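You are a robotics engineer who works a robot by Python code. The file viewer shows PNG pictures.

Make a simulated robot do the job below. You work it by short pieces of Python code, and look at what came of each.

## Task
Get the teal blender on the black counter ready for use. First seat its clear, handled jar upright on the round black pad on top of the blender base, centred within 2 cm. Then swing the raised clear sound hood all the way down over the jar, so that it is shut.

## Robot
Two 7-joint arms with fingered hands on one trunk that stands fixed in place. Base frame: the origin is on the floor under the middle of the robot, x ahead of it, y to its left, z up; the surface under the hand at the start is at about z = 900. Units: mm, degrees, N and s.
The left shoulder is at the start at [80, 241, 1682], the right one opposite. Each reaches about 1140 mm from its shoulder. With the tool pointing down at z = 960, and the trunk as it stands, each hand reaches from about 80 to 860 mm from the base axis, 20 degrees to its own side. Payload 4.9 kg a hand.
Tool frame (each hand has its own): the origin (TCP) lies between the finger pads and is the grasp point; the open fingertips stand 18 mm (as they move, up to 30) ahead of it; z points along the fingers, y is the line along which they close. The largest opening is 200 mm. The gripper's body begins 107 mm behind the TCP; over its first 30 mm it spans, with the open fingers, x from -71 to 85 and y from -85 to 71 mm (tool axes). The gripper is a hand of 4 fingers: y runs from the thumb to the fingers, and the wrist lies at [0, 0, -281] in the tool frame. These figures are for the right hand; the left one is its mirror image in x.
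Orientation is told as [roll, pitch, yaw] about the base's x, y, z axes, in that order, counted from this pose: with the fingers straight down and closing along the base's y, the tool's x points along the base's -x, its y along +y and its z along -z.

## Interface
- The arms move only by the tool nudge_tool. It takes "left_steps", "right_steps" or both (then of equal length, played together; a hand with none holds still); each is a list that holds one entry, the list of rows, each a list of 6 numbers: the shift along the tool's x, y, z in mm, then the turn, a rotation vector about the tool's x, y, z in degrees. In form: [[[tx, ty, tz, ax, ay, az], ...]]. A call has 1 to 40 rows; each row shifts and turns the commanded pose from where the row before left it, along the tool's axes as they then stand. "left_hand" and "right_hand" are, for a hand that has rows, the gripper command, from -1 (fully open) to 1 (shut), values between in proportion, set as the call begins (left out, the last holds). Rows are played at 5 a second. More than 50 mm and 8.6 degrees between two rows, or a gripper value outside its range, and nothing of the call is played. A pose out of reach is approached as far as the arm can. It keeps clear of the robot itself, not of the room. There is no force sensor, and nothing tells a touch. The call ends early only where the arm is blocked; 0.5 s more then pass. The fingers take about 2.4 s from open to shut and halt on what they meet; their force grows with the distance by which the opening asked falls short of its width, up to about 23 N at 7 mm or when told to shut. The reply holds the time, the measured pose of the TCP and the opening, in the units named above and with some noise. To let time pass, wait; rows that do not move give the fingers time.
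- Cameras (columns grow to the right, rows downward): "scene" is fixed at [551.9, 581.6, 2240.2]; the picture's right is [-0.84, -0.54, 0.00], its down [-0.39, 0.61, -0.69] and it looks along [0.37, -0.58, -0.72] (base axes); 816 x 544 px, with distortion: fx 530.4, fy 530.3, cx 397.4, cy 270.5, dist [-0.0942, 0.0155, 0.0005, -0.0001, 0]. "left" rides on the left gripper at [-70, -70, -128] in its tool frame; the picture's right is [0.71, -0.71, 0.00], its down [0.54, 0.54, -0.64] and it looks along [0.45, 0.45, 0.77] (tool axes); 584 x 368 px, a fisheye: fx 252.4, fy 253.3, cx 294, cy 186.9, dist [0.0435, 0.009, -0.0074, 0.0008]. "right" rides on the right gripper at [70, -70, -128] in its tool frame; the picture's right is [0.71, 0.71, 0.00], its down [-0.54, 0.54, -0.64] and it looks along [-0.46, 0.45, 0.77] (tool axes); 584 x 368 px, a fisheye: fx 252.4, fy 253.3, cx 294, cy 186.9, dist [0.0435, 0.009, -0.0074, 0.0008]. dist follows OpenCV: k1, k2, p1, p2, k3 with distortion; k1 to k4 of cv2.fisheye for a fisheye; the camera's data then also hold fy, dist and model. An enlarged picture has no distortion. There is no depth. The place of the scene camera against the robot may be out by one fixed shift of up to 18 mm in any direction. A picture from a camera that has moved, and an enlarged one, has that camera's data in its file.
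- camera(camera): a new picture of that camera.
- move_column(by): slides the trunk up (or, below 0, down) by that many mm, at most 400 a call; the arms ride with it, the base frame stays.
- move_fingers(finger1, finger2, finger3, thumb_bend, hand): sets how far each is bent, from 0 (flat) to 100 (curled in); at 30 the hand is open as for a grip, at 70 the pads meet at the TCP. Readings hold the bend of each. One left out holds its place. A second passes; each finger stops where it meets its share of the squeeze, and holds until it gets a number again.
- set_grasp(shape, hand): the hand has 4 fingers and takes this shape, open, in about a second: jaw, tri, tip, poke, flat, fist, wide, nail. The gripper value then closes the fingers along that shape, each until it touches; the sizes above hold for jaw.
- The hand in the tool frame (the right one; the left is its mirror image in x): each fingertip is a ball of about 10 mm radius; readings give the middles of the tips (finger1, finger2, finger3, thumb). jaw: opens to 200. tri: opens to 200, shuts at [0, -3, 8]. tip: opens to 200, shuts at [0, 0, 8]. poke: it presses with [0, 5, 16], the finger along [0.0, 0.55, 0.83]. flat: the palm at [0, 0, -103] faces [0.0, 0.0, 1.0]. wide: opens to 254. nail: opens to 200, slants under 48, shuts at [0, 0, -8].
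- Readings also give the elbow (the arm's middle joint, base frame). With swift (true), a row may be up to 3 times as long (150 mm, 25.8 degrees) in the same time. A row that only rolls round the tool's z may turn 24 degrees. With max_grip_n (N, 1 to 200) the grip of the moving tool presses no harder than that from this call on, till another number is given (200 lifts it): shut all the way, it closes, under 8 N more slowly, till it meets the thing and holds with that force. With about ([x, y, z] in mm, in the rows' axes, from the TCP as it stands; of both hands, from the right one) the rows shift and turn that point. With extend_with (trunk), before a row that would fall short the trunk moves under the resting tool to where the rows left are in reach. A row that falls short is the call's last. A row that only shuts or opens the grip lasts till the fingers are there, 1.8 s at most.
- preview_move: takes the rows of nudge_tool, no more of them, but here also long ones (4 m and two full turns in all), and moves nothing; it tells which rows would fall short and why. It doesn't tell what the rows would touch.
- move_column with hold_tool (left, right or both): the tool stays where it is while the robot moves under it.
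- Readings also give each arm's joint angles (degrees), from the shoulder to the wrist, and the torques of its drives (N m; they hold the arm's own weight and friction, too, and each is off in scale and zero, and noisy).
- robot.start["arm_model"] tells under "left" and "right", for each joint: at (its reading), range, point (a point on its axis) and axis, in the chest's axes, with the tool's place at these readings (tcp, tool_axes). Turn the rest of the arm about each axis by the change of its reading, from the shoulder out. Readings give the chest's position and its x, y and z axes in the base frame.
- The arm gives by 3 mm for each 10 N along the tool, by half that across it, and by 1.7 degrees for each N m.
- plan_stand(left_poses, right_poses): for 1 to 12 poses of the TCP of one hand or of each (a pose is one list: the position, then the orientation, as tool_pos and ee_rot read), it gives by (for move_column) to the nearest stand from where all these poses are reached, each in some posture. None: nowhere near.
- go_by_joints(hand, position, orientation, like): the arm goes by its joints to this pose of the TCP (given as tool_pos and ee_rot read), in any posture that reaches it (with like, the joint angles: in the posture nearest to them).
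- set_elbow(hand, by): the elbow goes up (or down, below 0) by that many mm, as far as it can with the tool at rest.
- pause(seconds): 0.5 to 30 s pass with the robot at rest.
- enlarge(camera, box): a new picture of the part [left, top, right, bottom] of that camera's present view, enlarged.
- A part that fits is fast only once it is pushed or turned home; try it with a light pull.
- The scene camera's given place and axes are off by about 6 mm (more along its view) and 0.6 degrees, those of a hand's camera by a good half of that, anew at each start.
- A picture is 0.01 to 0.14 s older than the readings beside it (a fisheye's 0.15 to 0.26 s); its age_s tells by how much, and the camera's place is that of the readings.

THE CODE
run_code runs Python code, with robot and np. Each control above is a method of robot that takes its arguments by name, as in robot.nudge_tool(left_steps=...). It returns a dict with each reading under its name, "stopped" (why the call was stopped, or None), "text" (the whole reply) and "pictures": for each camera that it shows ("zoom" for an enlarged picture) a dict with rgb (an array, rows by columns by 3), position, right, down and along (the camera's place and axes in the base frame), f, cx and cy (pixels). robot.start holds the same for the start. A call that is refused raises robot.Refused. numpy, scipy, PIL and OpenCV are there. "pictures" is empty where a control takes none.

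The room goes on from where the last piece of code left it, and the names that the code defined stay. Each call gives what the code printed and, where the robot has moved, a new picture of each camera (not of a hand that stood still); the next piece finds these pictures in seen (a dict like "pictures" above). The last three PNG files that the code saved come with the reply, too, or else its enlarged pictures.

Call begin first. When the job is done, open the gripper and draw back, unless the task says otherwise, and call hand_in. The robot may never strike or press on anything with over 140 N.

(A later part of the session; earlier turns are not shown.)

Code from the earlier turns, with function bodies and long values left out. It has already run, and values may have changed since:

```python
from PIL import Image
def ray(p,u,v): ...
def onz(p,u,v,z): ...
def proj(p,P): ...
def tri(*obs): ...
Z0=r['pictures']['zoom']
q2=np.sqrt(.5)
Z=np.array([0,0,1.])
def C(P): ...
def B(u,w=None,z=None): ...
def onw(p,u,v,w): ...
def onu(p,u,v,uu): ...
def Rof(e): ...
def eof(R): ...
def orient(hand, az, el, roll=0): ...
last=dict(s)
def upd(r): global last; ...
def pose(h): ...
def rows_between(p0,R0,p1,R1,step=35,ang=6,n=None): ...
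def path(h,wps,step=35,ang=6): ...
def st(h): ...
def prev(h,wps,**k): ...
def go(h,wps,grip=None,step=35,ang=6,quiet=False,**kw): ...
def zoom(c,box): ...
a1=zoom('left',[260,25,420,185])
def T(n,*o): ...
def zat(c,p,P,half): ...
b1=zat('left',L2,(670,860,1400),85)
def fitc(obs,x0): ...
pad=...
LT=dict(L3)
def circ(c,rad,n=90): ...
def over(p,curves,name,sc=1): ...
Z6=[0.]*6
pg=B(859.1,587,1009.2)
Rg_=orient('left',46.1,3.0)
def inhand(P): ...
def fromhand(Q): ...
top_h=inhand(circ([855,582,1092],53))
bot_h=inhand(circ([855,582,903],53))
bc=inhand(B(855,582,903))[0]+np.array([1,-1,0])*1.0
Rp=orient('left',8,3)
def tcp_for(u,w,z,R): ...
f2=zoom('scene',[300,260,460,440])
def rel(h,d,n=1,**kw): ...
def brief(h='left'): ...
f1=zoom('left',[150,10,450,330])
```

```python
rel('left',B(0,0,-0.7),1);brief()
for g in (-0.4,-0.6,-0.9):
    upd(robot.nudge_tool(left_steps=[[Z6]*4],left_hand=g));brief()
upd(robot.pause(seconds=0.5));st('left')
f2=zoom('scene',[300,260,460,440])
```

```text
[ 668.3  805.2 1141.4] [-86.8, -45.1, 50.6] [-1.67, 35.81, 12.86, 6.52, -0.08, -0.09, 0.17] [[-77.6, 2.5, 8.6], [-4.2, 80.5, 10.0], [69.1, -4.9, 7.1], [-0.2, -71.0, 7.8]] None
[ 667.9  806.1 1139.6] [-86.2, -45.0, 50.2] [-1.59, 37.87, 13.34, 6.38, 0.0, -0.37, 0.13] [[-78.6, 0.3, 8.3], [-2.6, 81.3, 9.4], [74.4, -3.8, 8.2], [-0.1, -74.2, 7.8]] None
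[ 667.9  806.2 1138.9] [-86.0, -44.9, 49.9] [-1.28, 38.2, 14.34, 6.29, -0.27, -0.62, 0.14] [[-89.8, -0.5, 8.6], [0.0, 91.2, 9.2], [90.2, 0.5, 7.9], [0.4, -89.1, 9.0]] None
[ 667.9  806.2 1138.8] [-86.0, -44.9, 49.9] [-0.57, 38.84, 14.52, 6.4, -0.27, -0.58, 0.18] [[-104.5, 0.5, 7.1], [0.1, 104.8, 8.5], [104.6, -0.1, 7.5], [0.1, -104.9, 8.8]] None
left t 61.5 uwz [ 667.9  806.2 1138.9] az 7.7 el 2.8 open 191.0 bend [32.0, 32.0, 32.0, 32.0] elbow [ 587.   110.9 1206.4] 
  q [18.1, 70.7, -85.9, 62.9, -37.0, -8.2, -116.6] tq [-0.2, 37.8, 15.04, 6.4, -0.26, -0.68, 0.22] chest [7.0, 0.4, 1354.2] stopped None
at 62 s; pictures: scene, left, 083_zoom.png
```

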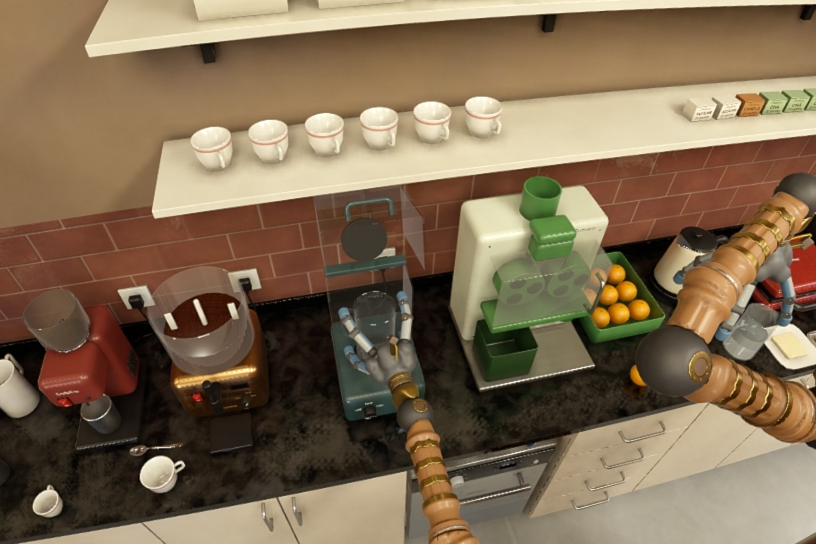

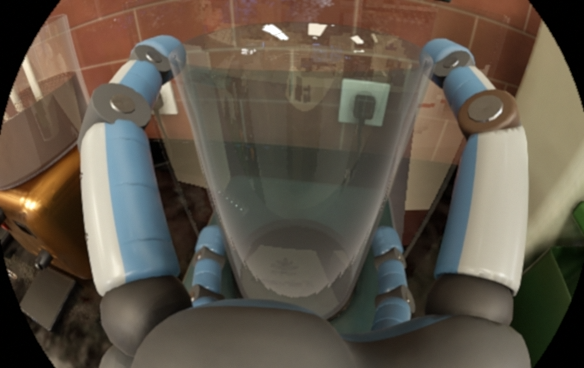

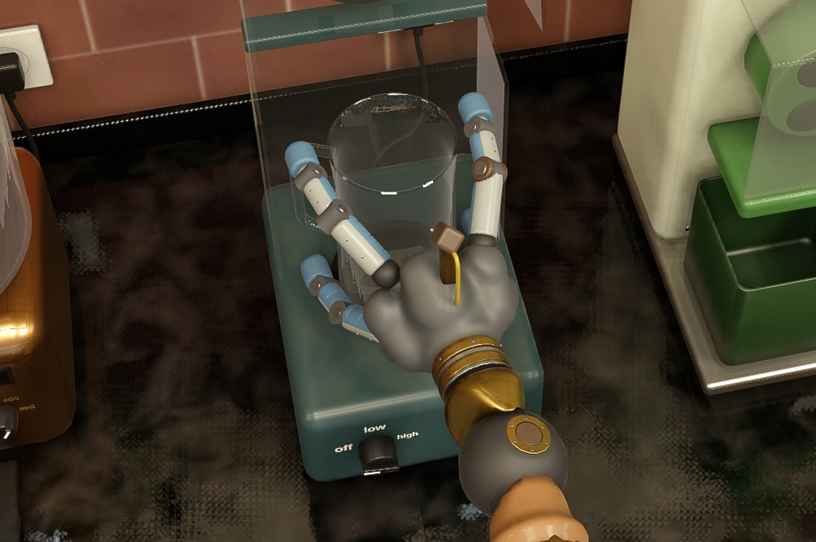

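```python
p,R=pose('left');f=R[:,2]
go('left',[(p-f*90+Z*3,R)],step=12)
go('left',[(p-f*220+Z*40,R)],step=25)
upd(robot.pause(seconds=0.5))
L8=robot.camera(camera='left')['pictures']['left']
g1=zat('left',L8,(665,800,1130),85)
g2=zoom('scene',[320,275,430,385])
over(g1,[circ([665.5,799.4,1225],53),circ([665.5,799.4,1036],53),circ(pad[:3],pad[3])],'o1.png',2)
Image.fromarray(g2['rgb']).save('o2.png')
```

```text
left t 63.6 uwz [ 654.4  715.5 1146.5] az 8.0 el 2.9 open 191.0 bend [32.0, 32.0, 32.0, 32.0] elbow [ 634.1   22.6 1225.7] 
  q [31.7, 74.3, -95.9, 83.7, -30.1, -17.3, -118.6] tq [-1.57, 33.94, 16.93, 5.36, -0.71, -0.53, 0.09] chest [5.2, 0.4, 1352.8] stopped None
left t 65.4 uwz [ 640.8  590.4 1190.6] az 7.6 el 2.8 open 191.0 bend [32.0, 32.0, 32.0, 32.0] elbow [ 669.3  -91.1 1276. ] 
  q [47.7, 81.1, -101.5, 106.5, -24.3, -23.7, -120.4] tq [-0.64, 29.32, 18.23, 5.65, -0.96, -0.46, 0.12] chest [7.3, 0.6, 1353.5] stopped None
at 66 s; pictures: scene, left, o1.png, o2.png
```

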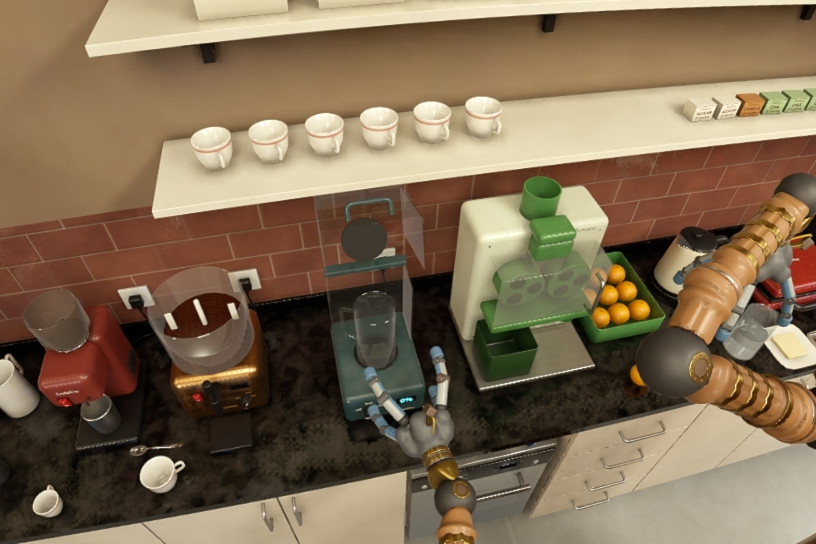

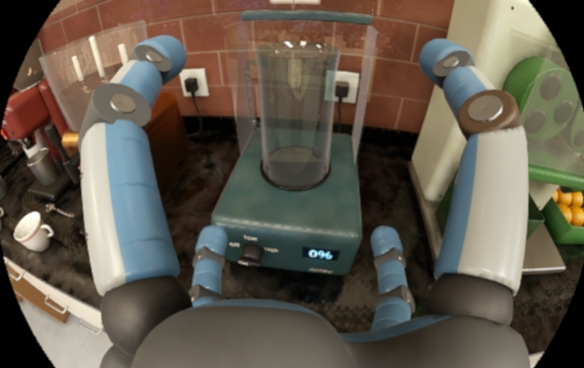

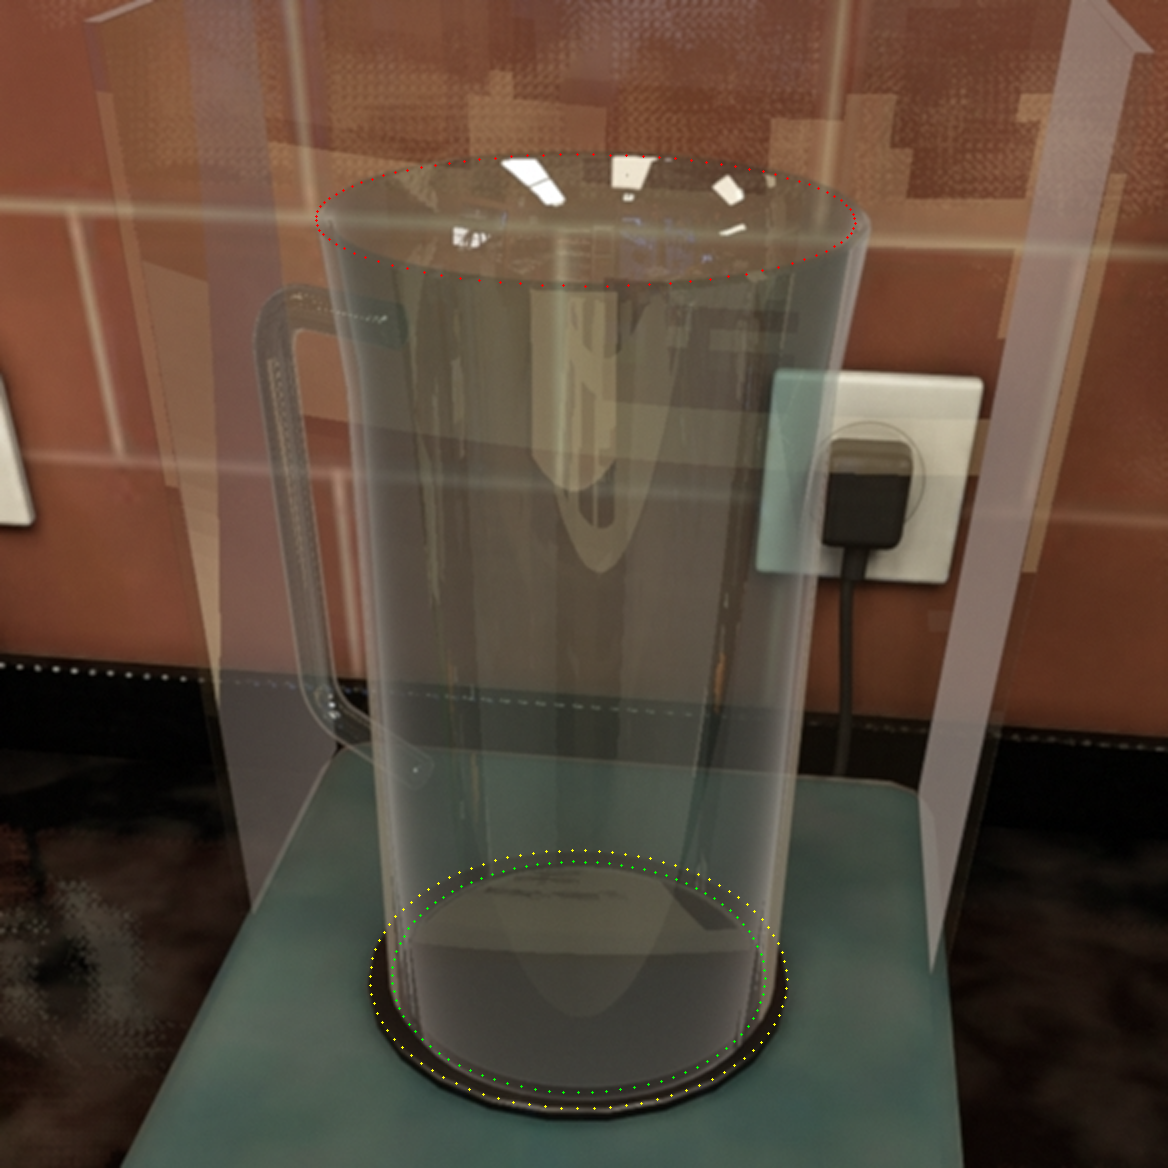

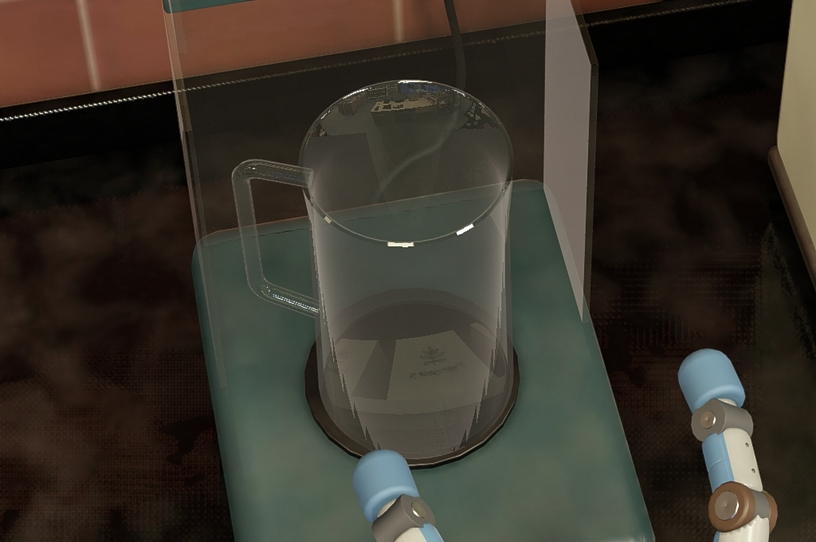

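```python
p,R=pose('left')
go('left',[(B(640,500,1230),R)])
r=upd(robot.move_column(by=250));st('left');st('right')
go('left',[(B(665,560,1560),orient('left',0,15))])
upd(robot.nudge_tool(left_steps=[[Z6]*12],left_hand=0.75));brief()
L9=robot.camera(camera='left')['pictures']['left']
S9=robot.camera(camera='scene')['pictures']['scene']
h1=zat('scene',S9,(665,500,1570),75)
```

```text
left t 67.1 uwz [ 637.5  500.7 1227.9] az 7.6 el 3.0 open 191.0 bend [32.0, 32.0, 32.0, 32.0] elbow [ 669.9 -180.7 1312.6] 
  q [59.1, 86.2, -102.2, 118.9, -22.5, -24.1, -119.5] tq [-0.64, 27.37, 17.53, 4.43, -0.94, -0.45, 0.06] chest [7.0, 0.9, 1353.5] stopped None
left t 70.8 uwz [ 640.  499. 1479.] az 7.5 el 2.8 open 191.0 bend [32.0, 32.0, 32.0, 32.0] elbow [ 669.5 -184.3 1562.4] 
  q [59.4, 86.1, -101.9, 119.1, -21.7, -23.9, -120.2] tq [-1.1, 27.51, 16.66, 4.63, -0.82, -0.52, 0.07] chest [7.2, 3.0, 1600.9] stopped None
right t 70.8 uwz [ -62.5  518.9 1644. ] az -135.1 el 89.9 open 199.8 bend [30.0, 30.0, 30.0, 30.0] elbow [ 276.5  317.1 1808.6] 
  q [-36.4, 113.9, 46.8, 130.5, 43.1, 102.4, -19.1] tq [3.79, 18.67, -7.23, -6.31, -0.37, 0.02, 0.29] chest [7.2, 3.0, 1600.9] stopped None
left t 72.8 uwz [ 661.6  561.2 1558.6] az 0.2 el 14.9 open 191.1 bend [32.0, 32.0, 32.0, 32.0] elbow [ 651.2 -114.9 1742.2] 
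  q [50.5, 109.7, -102.8, 105.6, -5.6, -5.8, -111.9] tq [-1.25, 30.28, 17.04, -2.27, -0.1, -0.7, 0.16] chest [7.2, 2.7, 1601.0] stopped None
[ 661.9  561.2 1558.6] [-69.3, -43.2, 30.7] [-0.38, 29.63, 16.87, -2.62, -0.32, -0.7, 0.12] [[-21.6, 0.1, 8.6], [-0.6, 22.0, 6.8], [22.2, 0.1, 7.6], [0.3, -21.1, 8.8]] None
at 79 s; pictures: scene, right, left, 098_zoom.png
```

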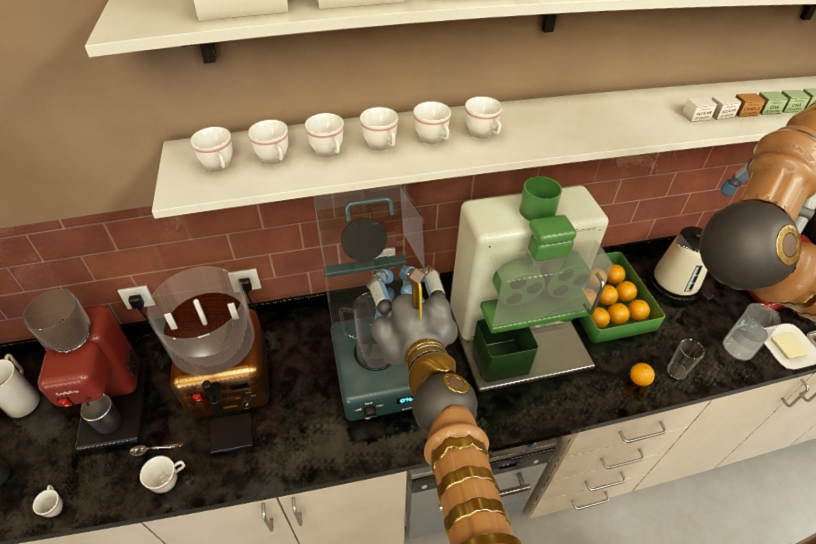

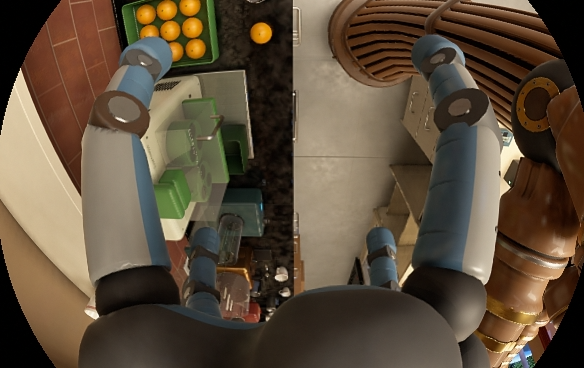

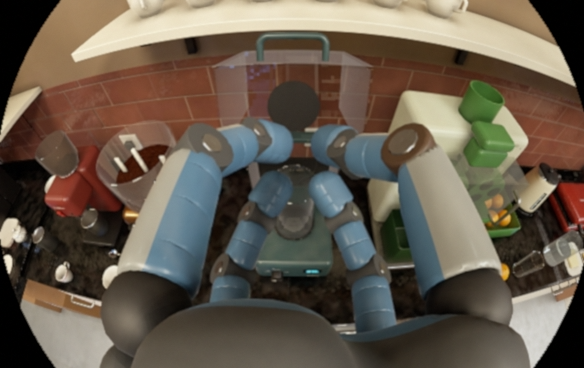

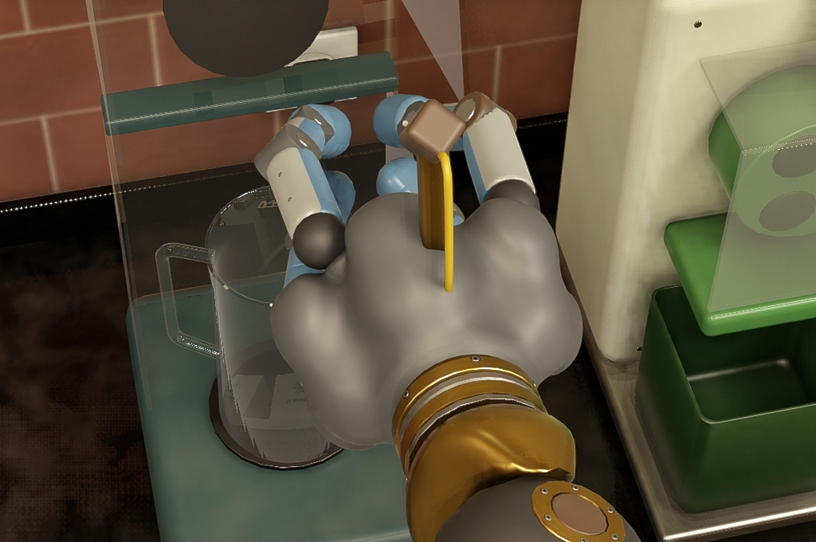

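```python
for u,v in [(275,143),(255,138),(232,148),(205,155),(185,205),(160,275)]:
    o,d=ray(LT,u,v);print((u,v),o+d*(-o[1]/d[1]))
for u,v in [(275,187),(258,217),(247,242),(233,270),(228,290)]:
    o,d=ray(LT,u,v);print((u,v),o+d*(-o[0]/d[0]))
h2=zoom('left',[200,15,390,140])
for el in (45,50,55,60):
    print(el,robot.plan_stand(left_poses=[list(map(float,B(664,795,1562)))+list(map(float,eof(orient('left',0,el)))), list(map(float,B(664,650,1066)))+list(map(float,eof(orient('left',0,10))))])['text'])
```

```text
(275, 143) [-18.2   0.   20.8]
(255, 138) [-33.9   0.    8. ]
(232, 148) [-45.5   0.  -17.1]
(205, 155) [-56.6   0.  -35.5]
(185, 205) [-55.3   0.  -66.7]
(160, 275) [-54.5   0.  -95.2]
(275, 187) [ 0.  18.6  5.5]
(258, 217) [  0.   34.1 -12.5]
(247, 242) [  0.   42.9 -29. ]
(233, 270) [  0.   54.4 -45.5]
(228, 290) [  0.   56.4 -59.1]
45 by: None
50 by: None
55 by: None
60 by: None
at 79 s; pictures: scene, 100_zoom.png
```

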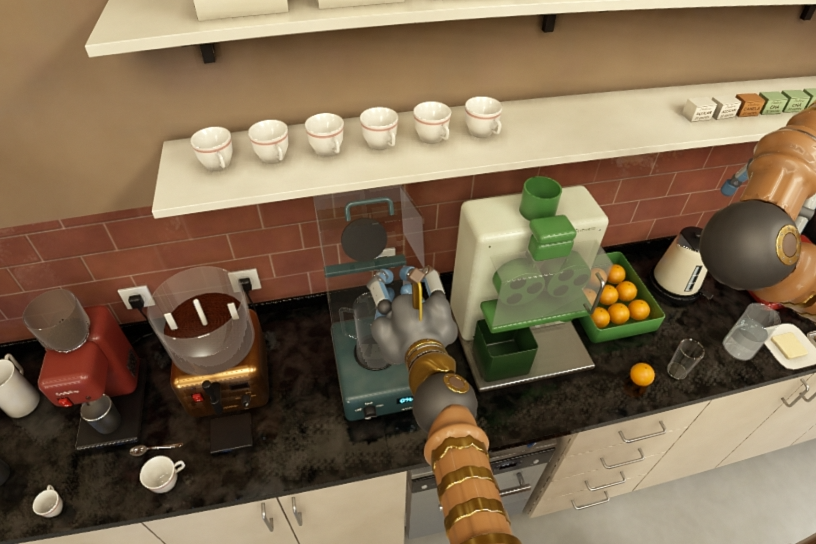

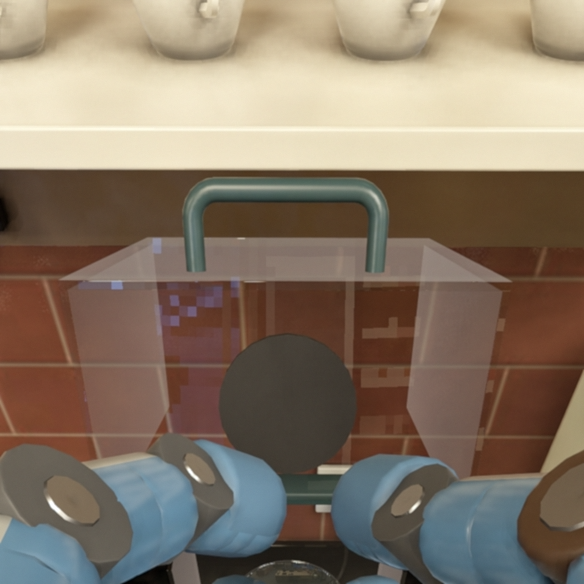

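```python
T('footL',(a1,210,172),(b1,269,162),(h2,196,270))
T('footR',(a1,367,180),(b1,387,165),(h2,374,271))
T('bar',(a1,295,104),(b1,328,107),(h2,286,189))
T('edgeR',(a1,489,183),(b1,500,147),(h2,512,282))
T('edgeL',(a1,101,162),(b1,208,132),(h2,61,280))
Rr=orient('right',-90,128)
prev('right',[(B(110,640,1720),Rr)]);
```

```text
footL [ 708.3  787.9 1524.7] [1.1, 0.6, 0.6]
footR [ 618.8  786.5 1525. ] [1.2, 0.6, 0.7]
bar [ 663.6  800.4 1556.7] [0.3, 0.0, 0.3]
edgeR [ 559.4  755.7 1534.6] [0.4, 0.9, 0.8]
edgeL [ 767.2  758.  1535.3] [0.8, 0.5, 0.2]
7 right hand would fall short: row 5, 6, 7 (row 5: joint 2, 6 at its end (1 is at the shoulder); short by 17.0 mm and 3.0 degrees; another posture of the arm reaches the last pose; with extend_with the robot looks for a place from which the rows are in reach)
right fingertips at the last pose, as now bent (base frame): [[436.0, -359.0, 1666.0], [522.0, -273.0, 1761.0], [631.0, -382.0, 1762.0], [545.0, -469.0, 1666.0]]
at 79 s; pictures: scene
```

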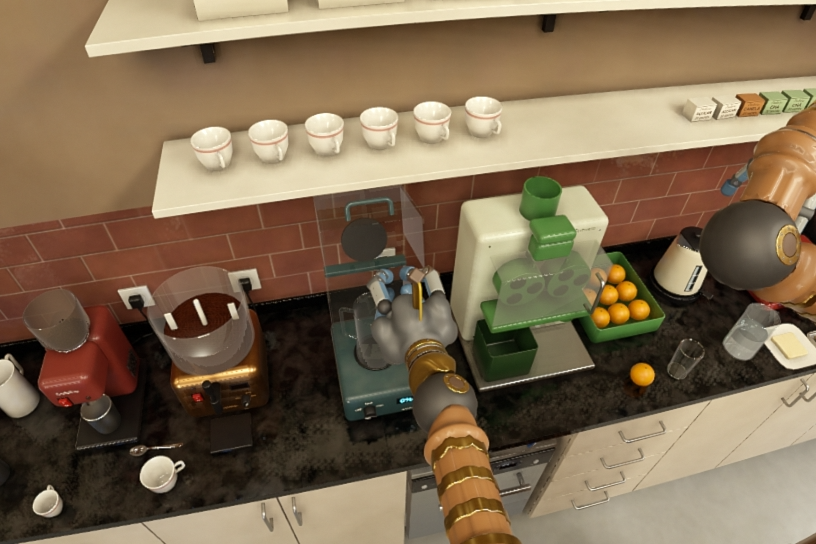

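```python
for P,el in [((120,640,1640),120),((200,640,1660),120),((230,660,1660),125),((100,660,1660),112)]:
    print(P,el);prev('right',[(B(*P),orient('right',-90,el))]);
H=np.array([899.,1260.]);bar0=np.array([800.4,1556.7])
def rot(pt,th):
    a=np.radians(th);d=np.array(pt)-H
    return H+np.array([d[0]*np.cos(a)-d[1]*np.sin(a),d[0]*np.sin(a)+d[1]*np.cos(a)])
print(rot(bar0,110.4))
def arcpose(th,el,deep=3):
    b=rot(bar0,th);R=orient('left',0,el)
    return (B(663.6,b[0],b[1])+R[:,2]*deep,R)
for e0 in (38,42,46):
    print(e0);prev('left',[arcpose(0,e0,-60),arcpose(0,e0)]+[arcpose(t,e0+(15-e0)*t/110) for t in range(10,111,10)],step=50,ang=8)
```

```text
(120, 640, 1640) 120
7 every row is in reach
right fingertips at the last pose, as now bent (base frame): [[438.0, -357.0, 1595.0], [532.0, -262.0, 1672.0], [642.0, -371.0, 1672.0], [548.0, -467.0, 1595.0]]
(200, 640, 1660) 120
9 every row is in reach
right fingertips at the last pose, as now bent (base frame): [[495.0, -300.0, 1615.0], [589.0, -206.0, 1692.0], [698.0, -315.0, 1693.0], [604.0, -410.0, 1615.0]]
(230, 660, 1660) 125
10 every row is in reach
right fingertips at the last pose, as now bent (base frame): [[533.0, -290.0, 1610.0], [622.0, -201.0, 1698.0], [731.0, -310.0, 1698.0], [642.0, -400.0, 1609.0]]
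(100, 660, 1660) 112
7 every row is in reach
right fingertips at the last pose, as now bent (base frame): [[434.0, -389.0, 1624.0], [535.0, -288.0, 1682.0], [644.0, -397.0, 1682.0], [544.0, -499.0, 1624.0]]
[ 655.3 1064.2]
38
28 every row is in reach
left fingertips at the last pose, as now bent (base frame): [[954.0, 9.0, 1078.0], [949.0, 15.0, 1048.0], [926.0, -7.0, 1048.0], [932.0, -13.0, 1078.0]]
42
28 every row is in reach
left fingertips at the last pose, as now bent (base frame): [[954.0, 9.0, 1079.0], [949.0, 15.0, 1049.0], [927.0, -7.0, 1049.0], [932.0, -13.0, 1079.0]]
46
29 every row is in reach
left fingertips at the last pose, as now bent (base frame): [[954.0, 9.0, 1079.0], [949.0, 15.0, 1049.0], [927.0, -7.0, 1049.0], [932.0, -13.0, 1079.0]]
at 79 s; pictures: scene
```

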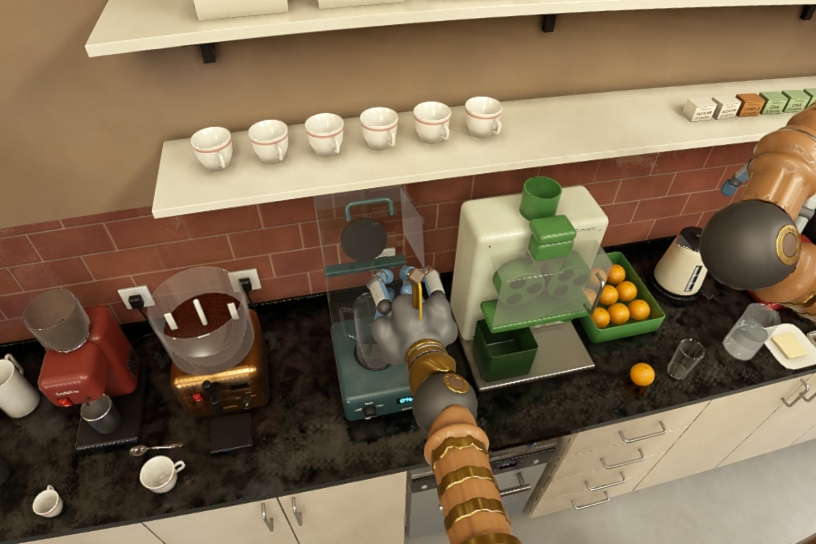

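```python
print(last['left_bend'])
go('right',[(B(170,660,1660),orient('right',-90,123))])
upd(robot.move_fingers(finger1=57,thumb_bend=57,finger2=65,finger3=65,hand='left'));brief()
P,Ra=arcpose(0,42,-70)
go('left',[(P,Ra)],step=25,ang=4)
upd(robot.pause(seconds=0.5));st('left')
R9=robot.camera(camera='right')['pictures']['right']
L10=robot.camera(camera='left')['pictures']['left']
i1=zat('right',R9,(664,780,1560),40)
i2=zat('left',L10,(664,800,1545),90)
```

```text
[65.0, 65.0, 65.0, 65.0]
right t 80.8 uwz [ 171.3  658.5 1661.3] az 90.3 el 57.0 open 199.8 bend [30.0, 30.0, 30.0, 30.0] elbow [ 251.9  324.5 1839.6] 
  q [-35.9, 120.1, 68.1, 114.6, 80.8, 115.5, 11.0] tq [3.34, 22.5, -10.3, -4.91, 0.44, 0.59, 0.33] chest [8.6, 1.0, 1601.6] stopped None
[ 663.4  561.4 1559.7] [-69.4, -43.1, 30.7] [-0.52, 29.28, 16.54, -2.77, -0.23, -0.8, 0.11] [[-44.3, -0.1, 8.1], [-0.6, 22.0, 6.8], [22.2, 0.1, 7.6], [-0.5, -44.7, 8.9]] None
left t 85.2 uwz [ 662.3  749.  1602.5] az 0.7 el 42.0 open 48.2 bend [56.0, 65.0, 65.0, 56.0] elbow [ 542.   135.1 1800.2] 
  q [12.5, 118.9, -118.6, 56.0, -38.4, 38.5, -61.9] tq [-0.79, 39.97, 11.12, -6.97, 0.39, -1.6, 0.25] chest [8.9, -1.0, 1601.3] stopped None
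left t 85.7 uwz [ 662.2  748.6 1602.6] az 0.4 el 42.1 open 48.2 bend [56.0, 65.0, 65.0, 56.0] elbow [ 543.3  135.9 1798.4] 
  q [12.5, 118.9, -118.6, 55.9, -38.4, 38.5, -62.0] tq [-1.13, 38.64, 11.62, -6.97, 0.22, -1.38, 0.17] chest [8.8, 0.6, 1601.8] stopped None
at 86 s; pictures: scene, right, left, 122_zoom.png, 123_zoom.png
```

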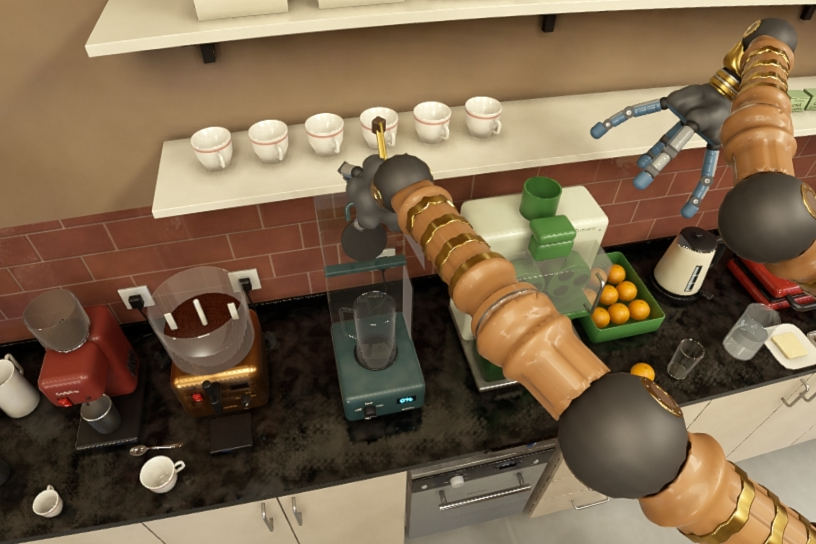

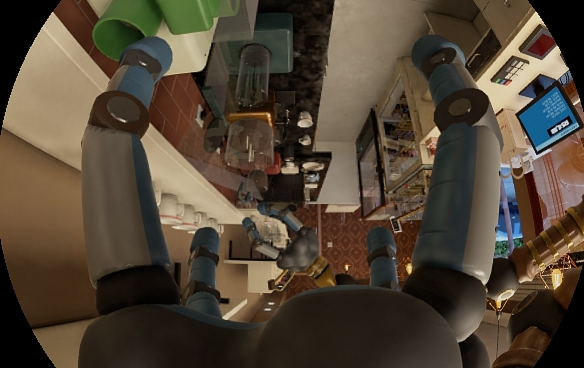

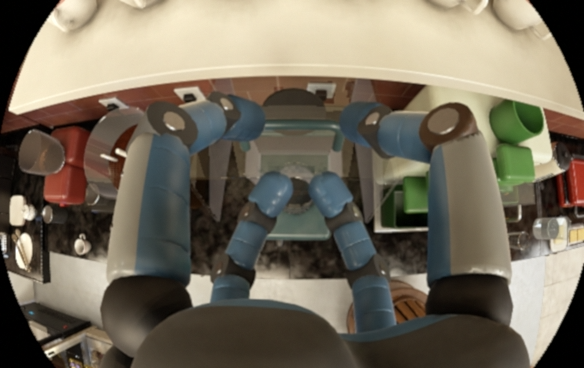

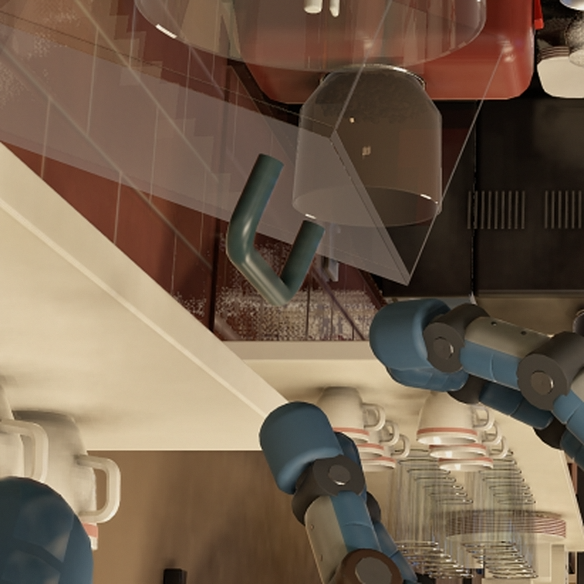

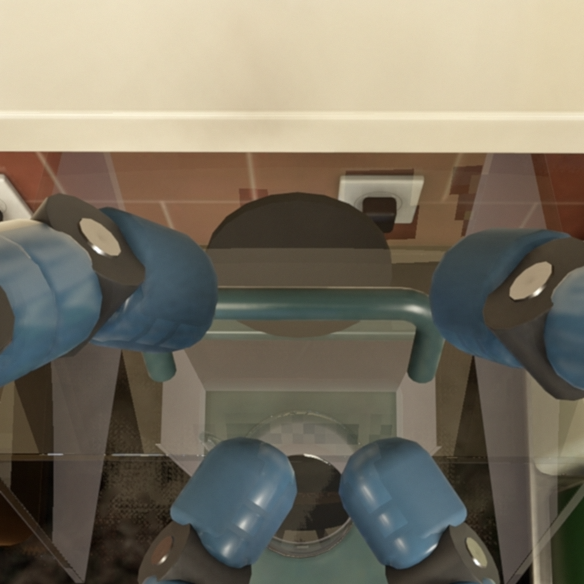

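```python
def tips(h='left'):
    p,R=pose(h);return np.array(last[h+'_fingertips'])@R.T+p
def seg(a,b,n=30): return np.linspace(B(*a),B(*b),n)
def hood(th):
    b=rot(bar0,th);ft=rot([787.2,1524.8],th);e=rot([757,1535],th);tb=rot([962,1458],th);lo=rot([713,1419],th);lb=rot([920,1345],th)
    hd=np.vstack([seg((618.8,*ft),(618.8,*b),10),seg((618.8,*b),(708.3,*b)),seg((708.3,*b),(708.3,*ft),10)])
    o=[seg((560,*e),(767,*e)),seg((560,*tb),(767,*tb))]
    for u in (560,767): o+=[seg((u,*e),(u,*tb)),seg((u,*e),(u,*lo)),seg((u,*lo),(u,*lb)),seg((u,*lb),(u,*tb))]
    return [hd,np.vstack(o)]
over(i1,hood(0)+[tips()],'o1.png',2);over(i2,hood(0)+[tips()],'o2.png',2)
print(proj(i2,tips()),proj(i1,tips()),C(tips()))
```

```text
[[143.4 299.4]
 [234.2 477.7]
 [360.1 477.4]
 [446.6 298.2]] [[324.9 467.4]
 [407.  370. ]
 [396.1 350.4]
 [293.1 437.9]] [[ 694.1  775.8 1621.9]
 [ 678.3  743.5 1586.9]
 [ 646.7  743.7 1585.7]
 [ 630.9  776.7 1620.2]]
at 86 s; pictures: o1.png, o2.png
```

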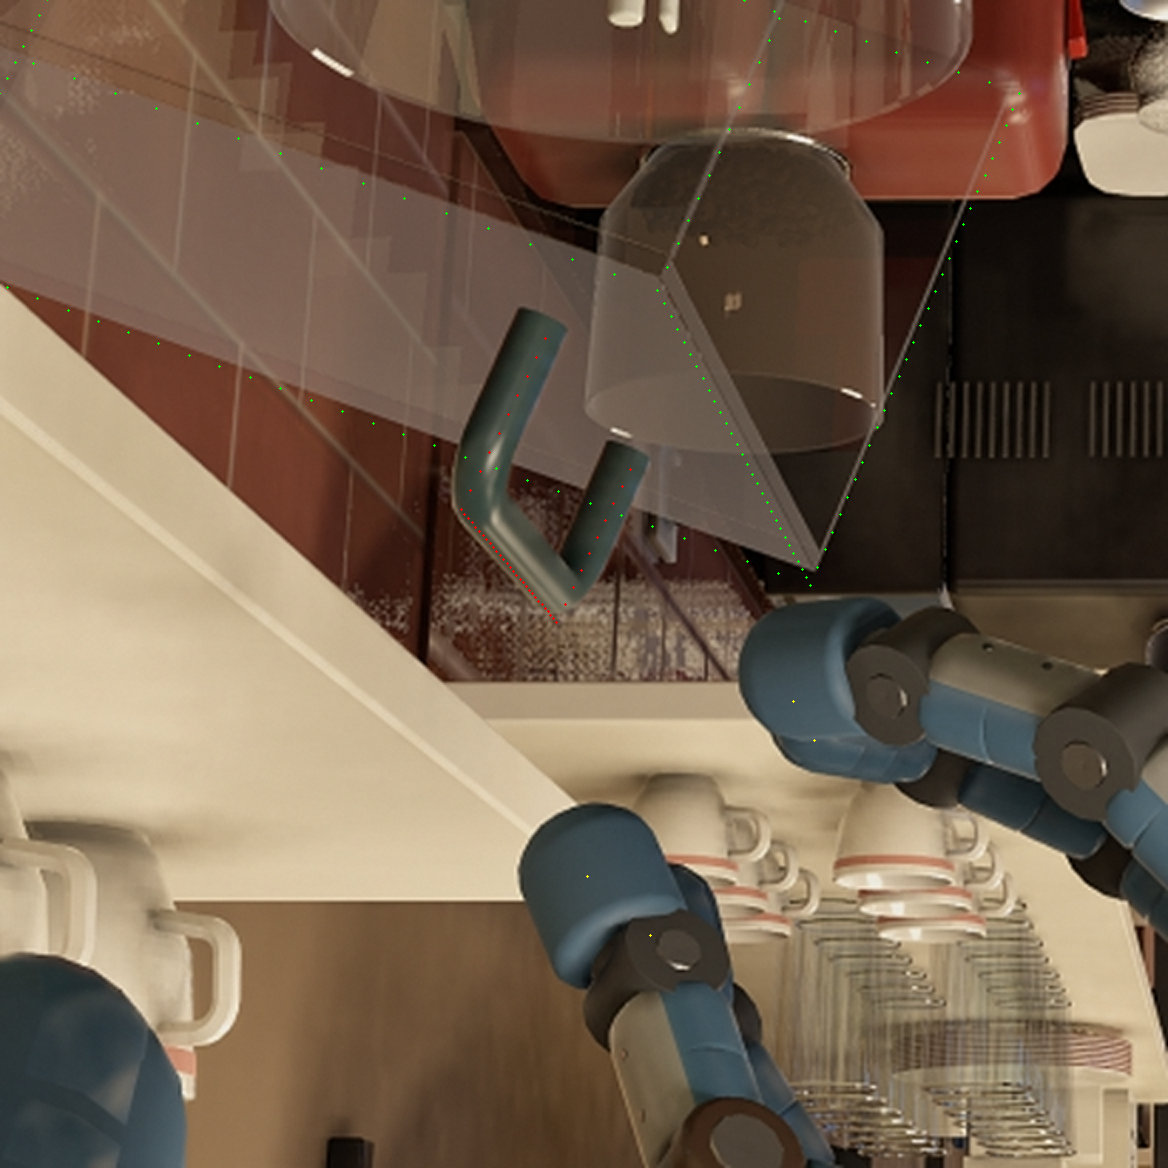

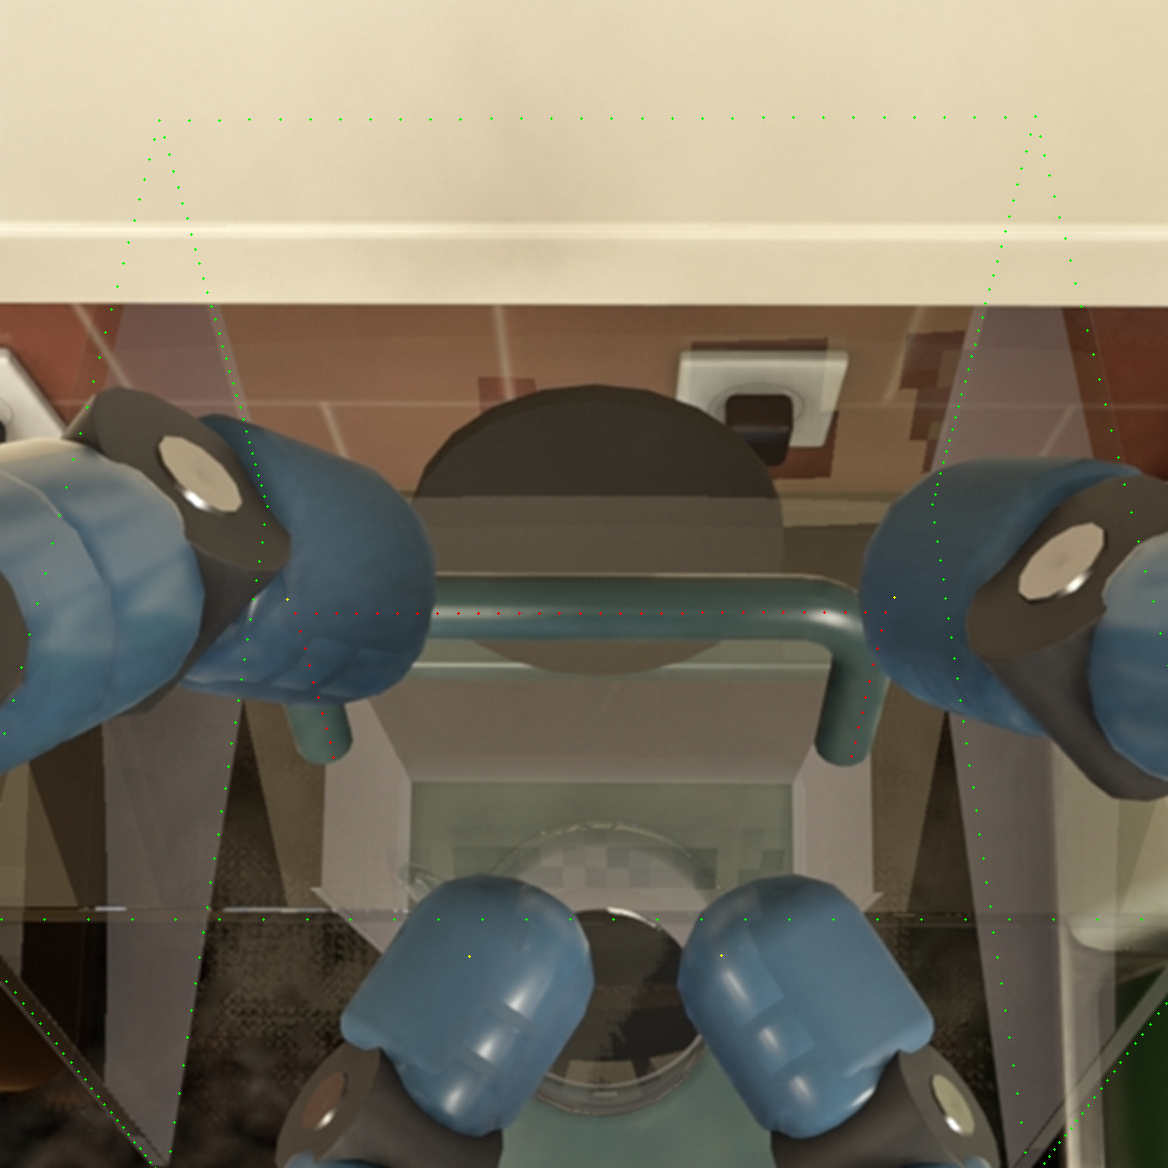

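```python
UH=668.
def arcpose(th,el,deep=3,down=0):
    b=rot(bar0,th);R=orient('left',0,el);up=-(R[:,0]+R[:,1])*q2
    return (B(UH,b[0],b[1])+R[:,2]*deep-up*down,R)
def look(th=0,half=40):
    global RR,LL,i1,i2
    RR=robot.camera(camera='right')['pictures']['right']
    LL=robot.camera(camera='left')['pictures']['left']
    b=rot(bar0,th)
    i1=zat('right',RR,(664,b[0]-10,b[1]),half)
    i2=zat('left',LL,(664,b[0],b[1]),100)
go('left',[arcpose(0,42,-45,2),arcpose(0,42,-20,2.5)],step=10)
look()
```

```text
left t 87.4 uwz [ 668.7  783.1 1568.4] az -0.0 el 42.1 open 48.2 bend [56.0, 65.0, 65.0, 56.0] elbow [ 541.1  170.8 1749.6] 
  q [7.9, 111.7, -114.6, 46.1, -44.8, 42.0, -63.1] tq [-0.66, 42.71, 10.66, -5.24, 0.26, -1.62, 0.18] chest [8.5, -0.3, 1599.9] stopped None
at 87 s; pictures: scene, left, 128_zoom.png, 129_zoom.png
```

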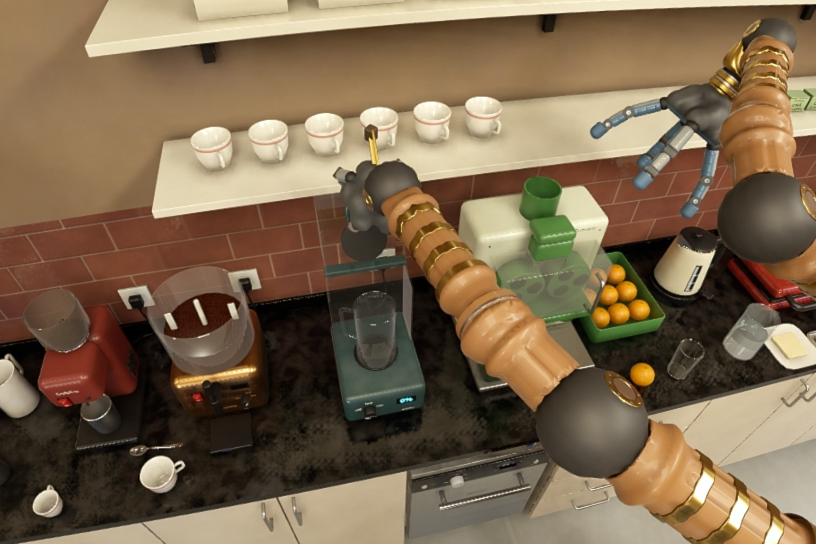

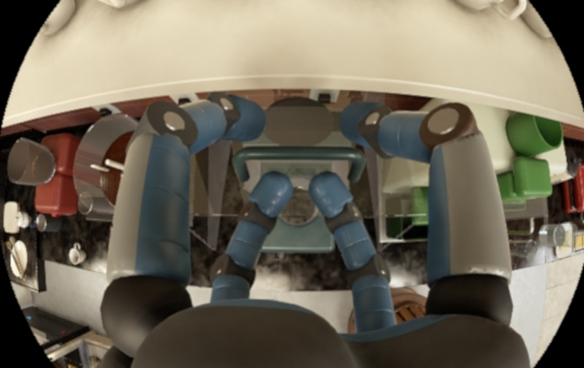

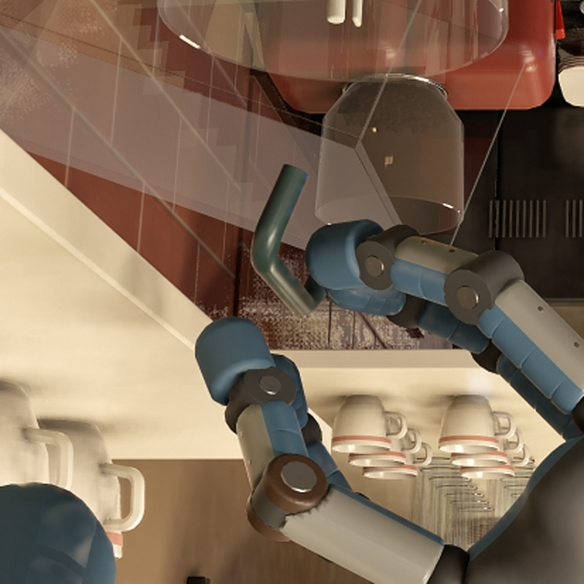

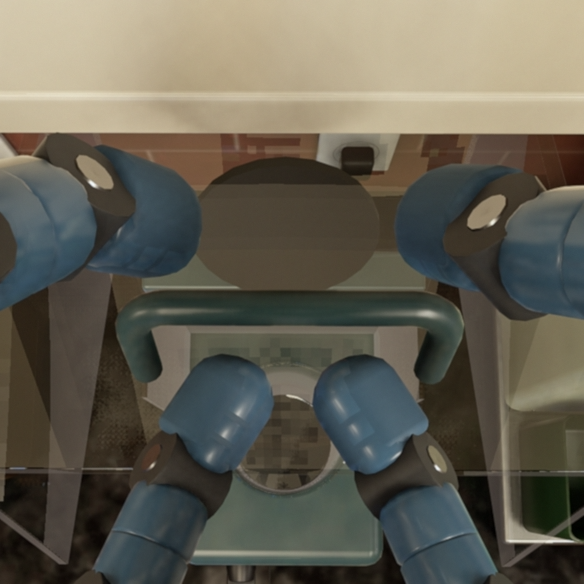

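```python
p,R=pose('left')
rel('left',R[:,2]*12,3);brief()
rel('left',R[:,2]*10,3);brief()
look()
```

```text
[ 668.   792.7 1559.9] [-37.9, -31.8, 10.9] [-0.5, 42.29, 10.59, -5.07, 0.29, -1.51, 0.19] [[-45.6, -0.4, 7.4], [-0.6, 22.0, 6.8], [22.2, 0.1, 7.6], [-0.5, -44.7, 8.9]] None
[ 668.6  800.  1555.4] [-37.8, -31.8, 10.9] [-1.07, 41.52, 9.58, -3.94, 0.29, -1.21, 0.05] [[-45.6, -0.4, 7.4], [-0.6, 22.0, 6.8], [22.2, 0.1, 7.6], [-0.5, -44.7, 8.9]] None
at 90 s; pictures: scene, left, 135_zoom.png, 136_zoom.png
```

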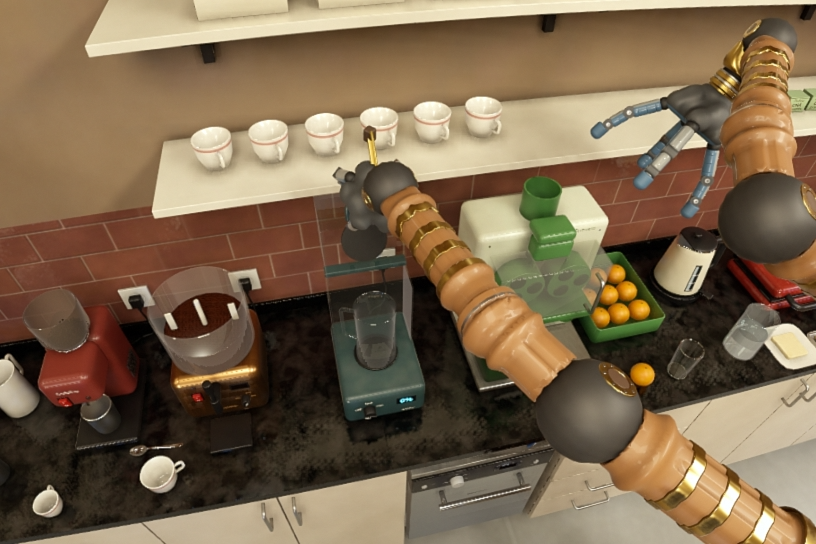

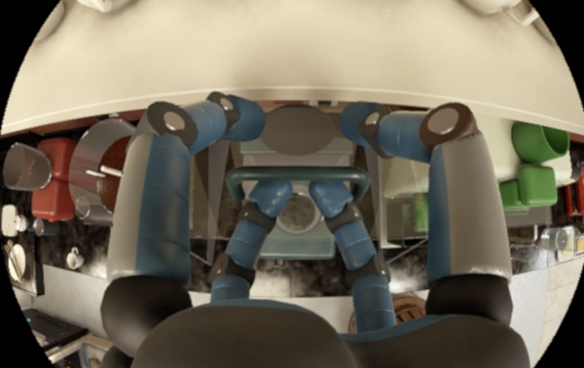

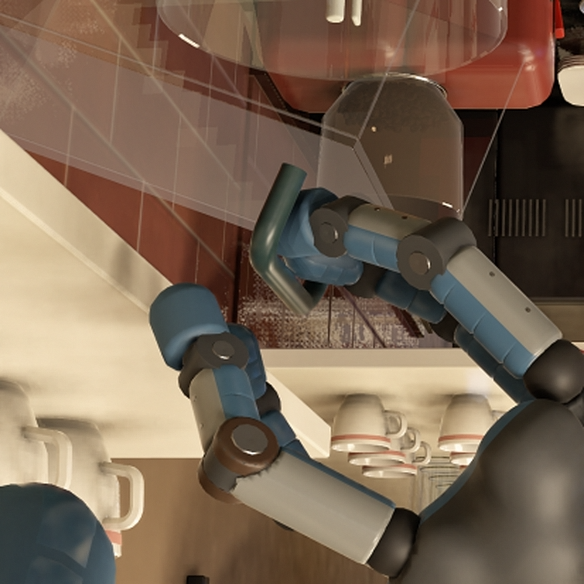

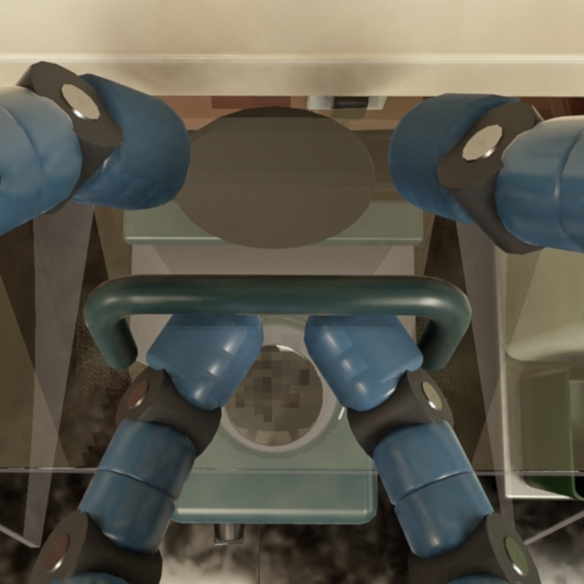

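```python
upd(robot.move_fingers(finger1=67,thumb_bend=67,finger2=67,finger3=67,hand='left'));brief();print(last['left_bend'])
upd(robot.pause(seconds=0.5));brief()
look()
```

```text
[ 669.3  800.9 1554. ] [-37.8, -31.8, 10.9] [-0.17, 44.82, 11.67, -5.47, 0.61, -1.98, -0.03] [[-17.1, 0.1, 9.0], [-0.2, 17.2, 9.0], [17.0, -0.8, 9.3], [-0.2, -17.0, 8.7]] None
[66.0, 67.0, 67.0, 67.0]
[ 669.3  801.1 1554.1] [-37.8, -31.8, 10.9] [-2.09, 44.5, 11.63, -5.77, 0.43, -2.02, 0.1] [[-17.1, 0.1, 9.0], [-0.2, 17.2, 9.0], [17.0, -0.8, 9.3], [-0.2, -17.0, 8.7]] None
at 93 s; pictures: scene, left, 142_zoom.png, 143_zoom.png
```

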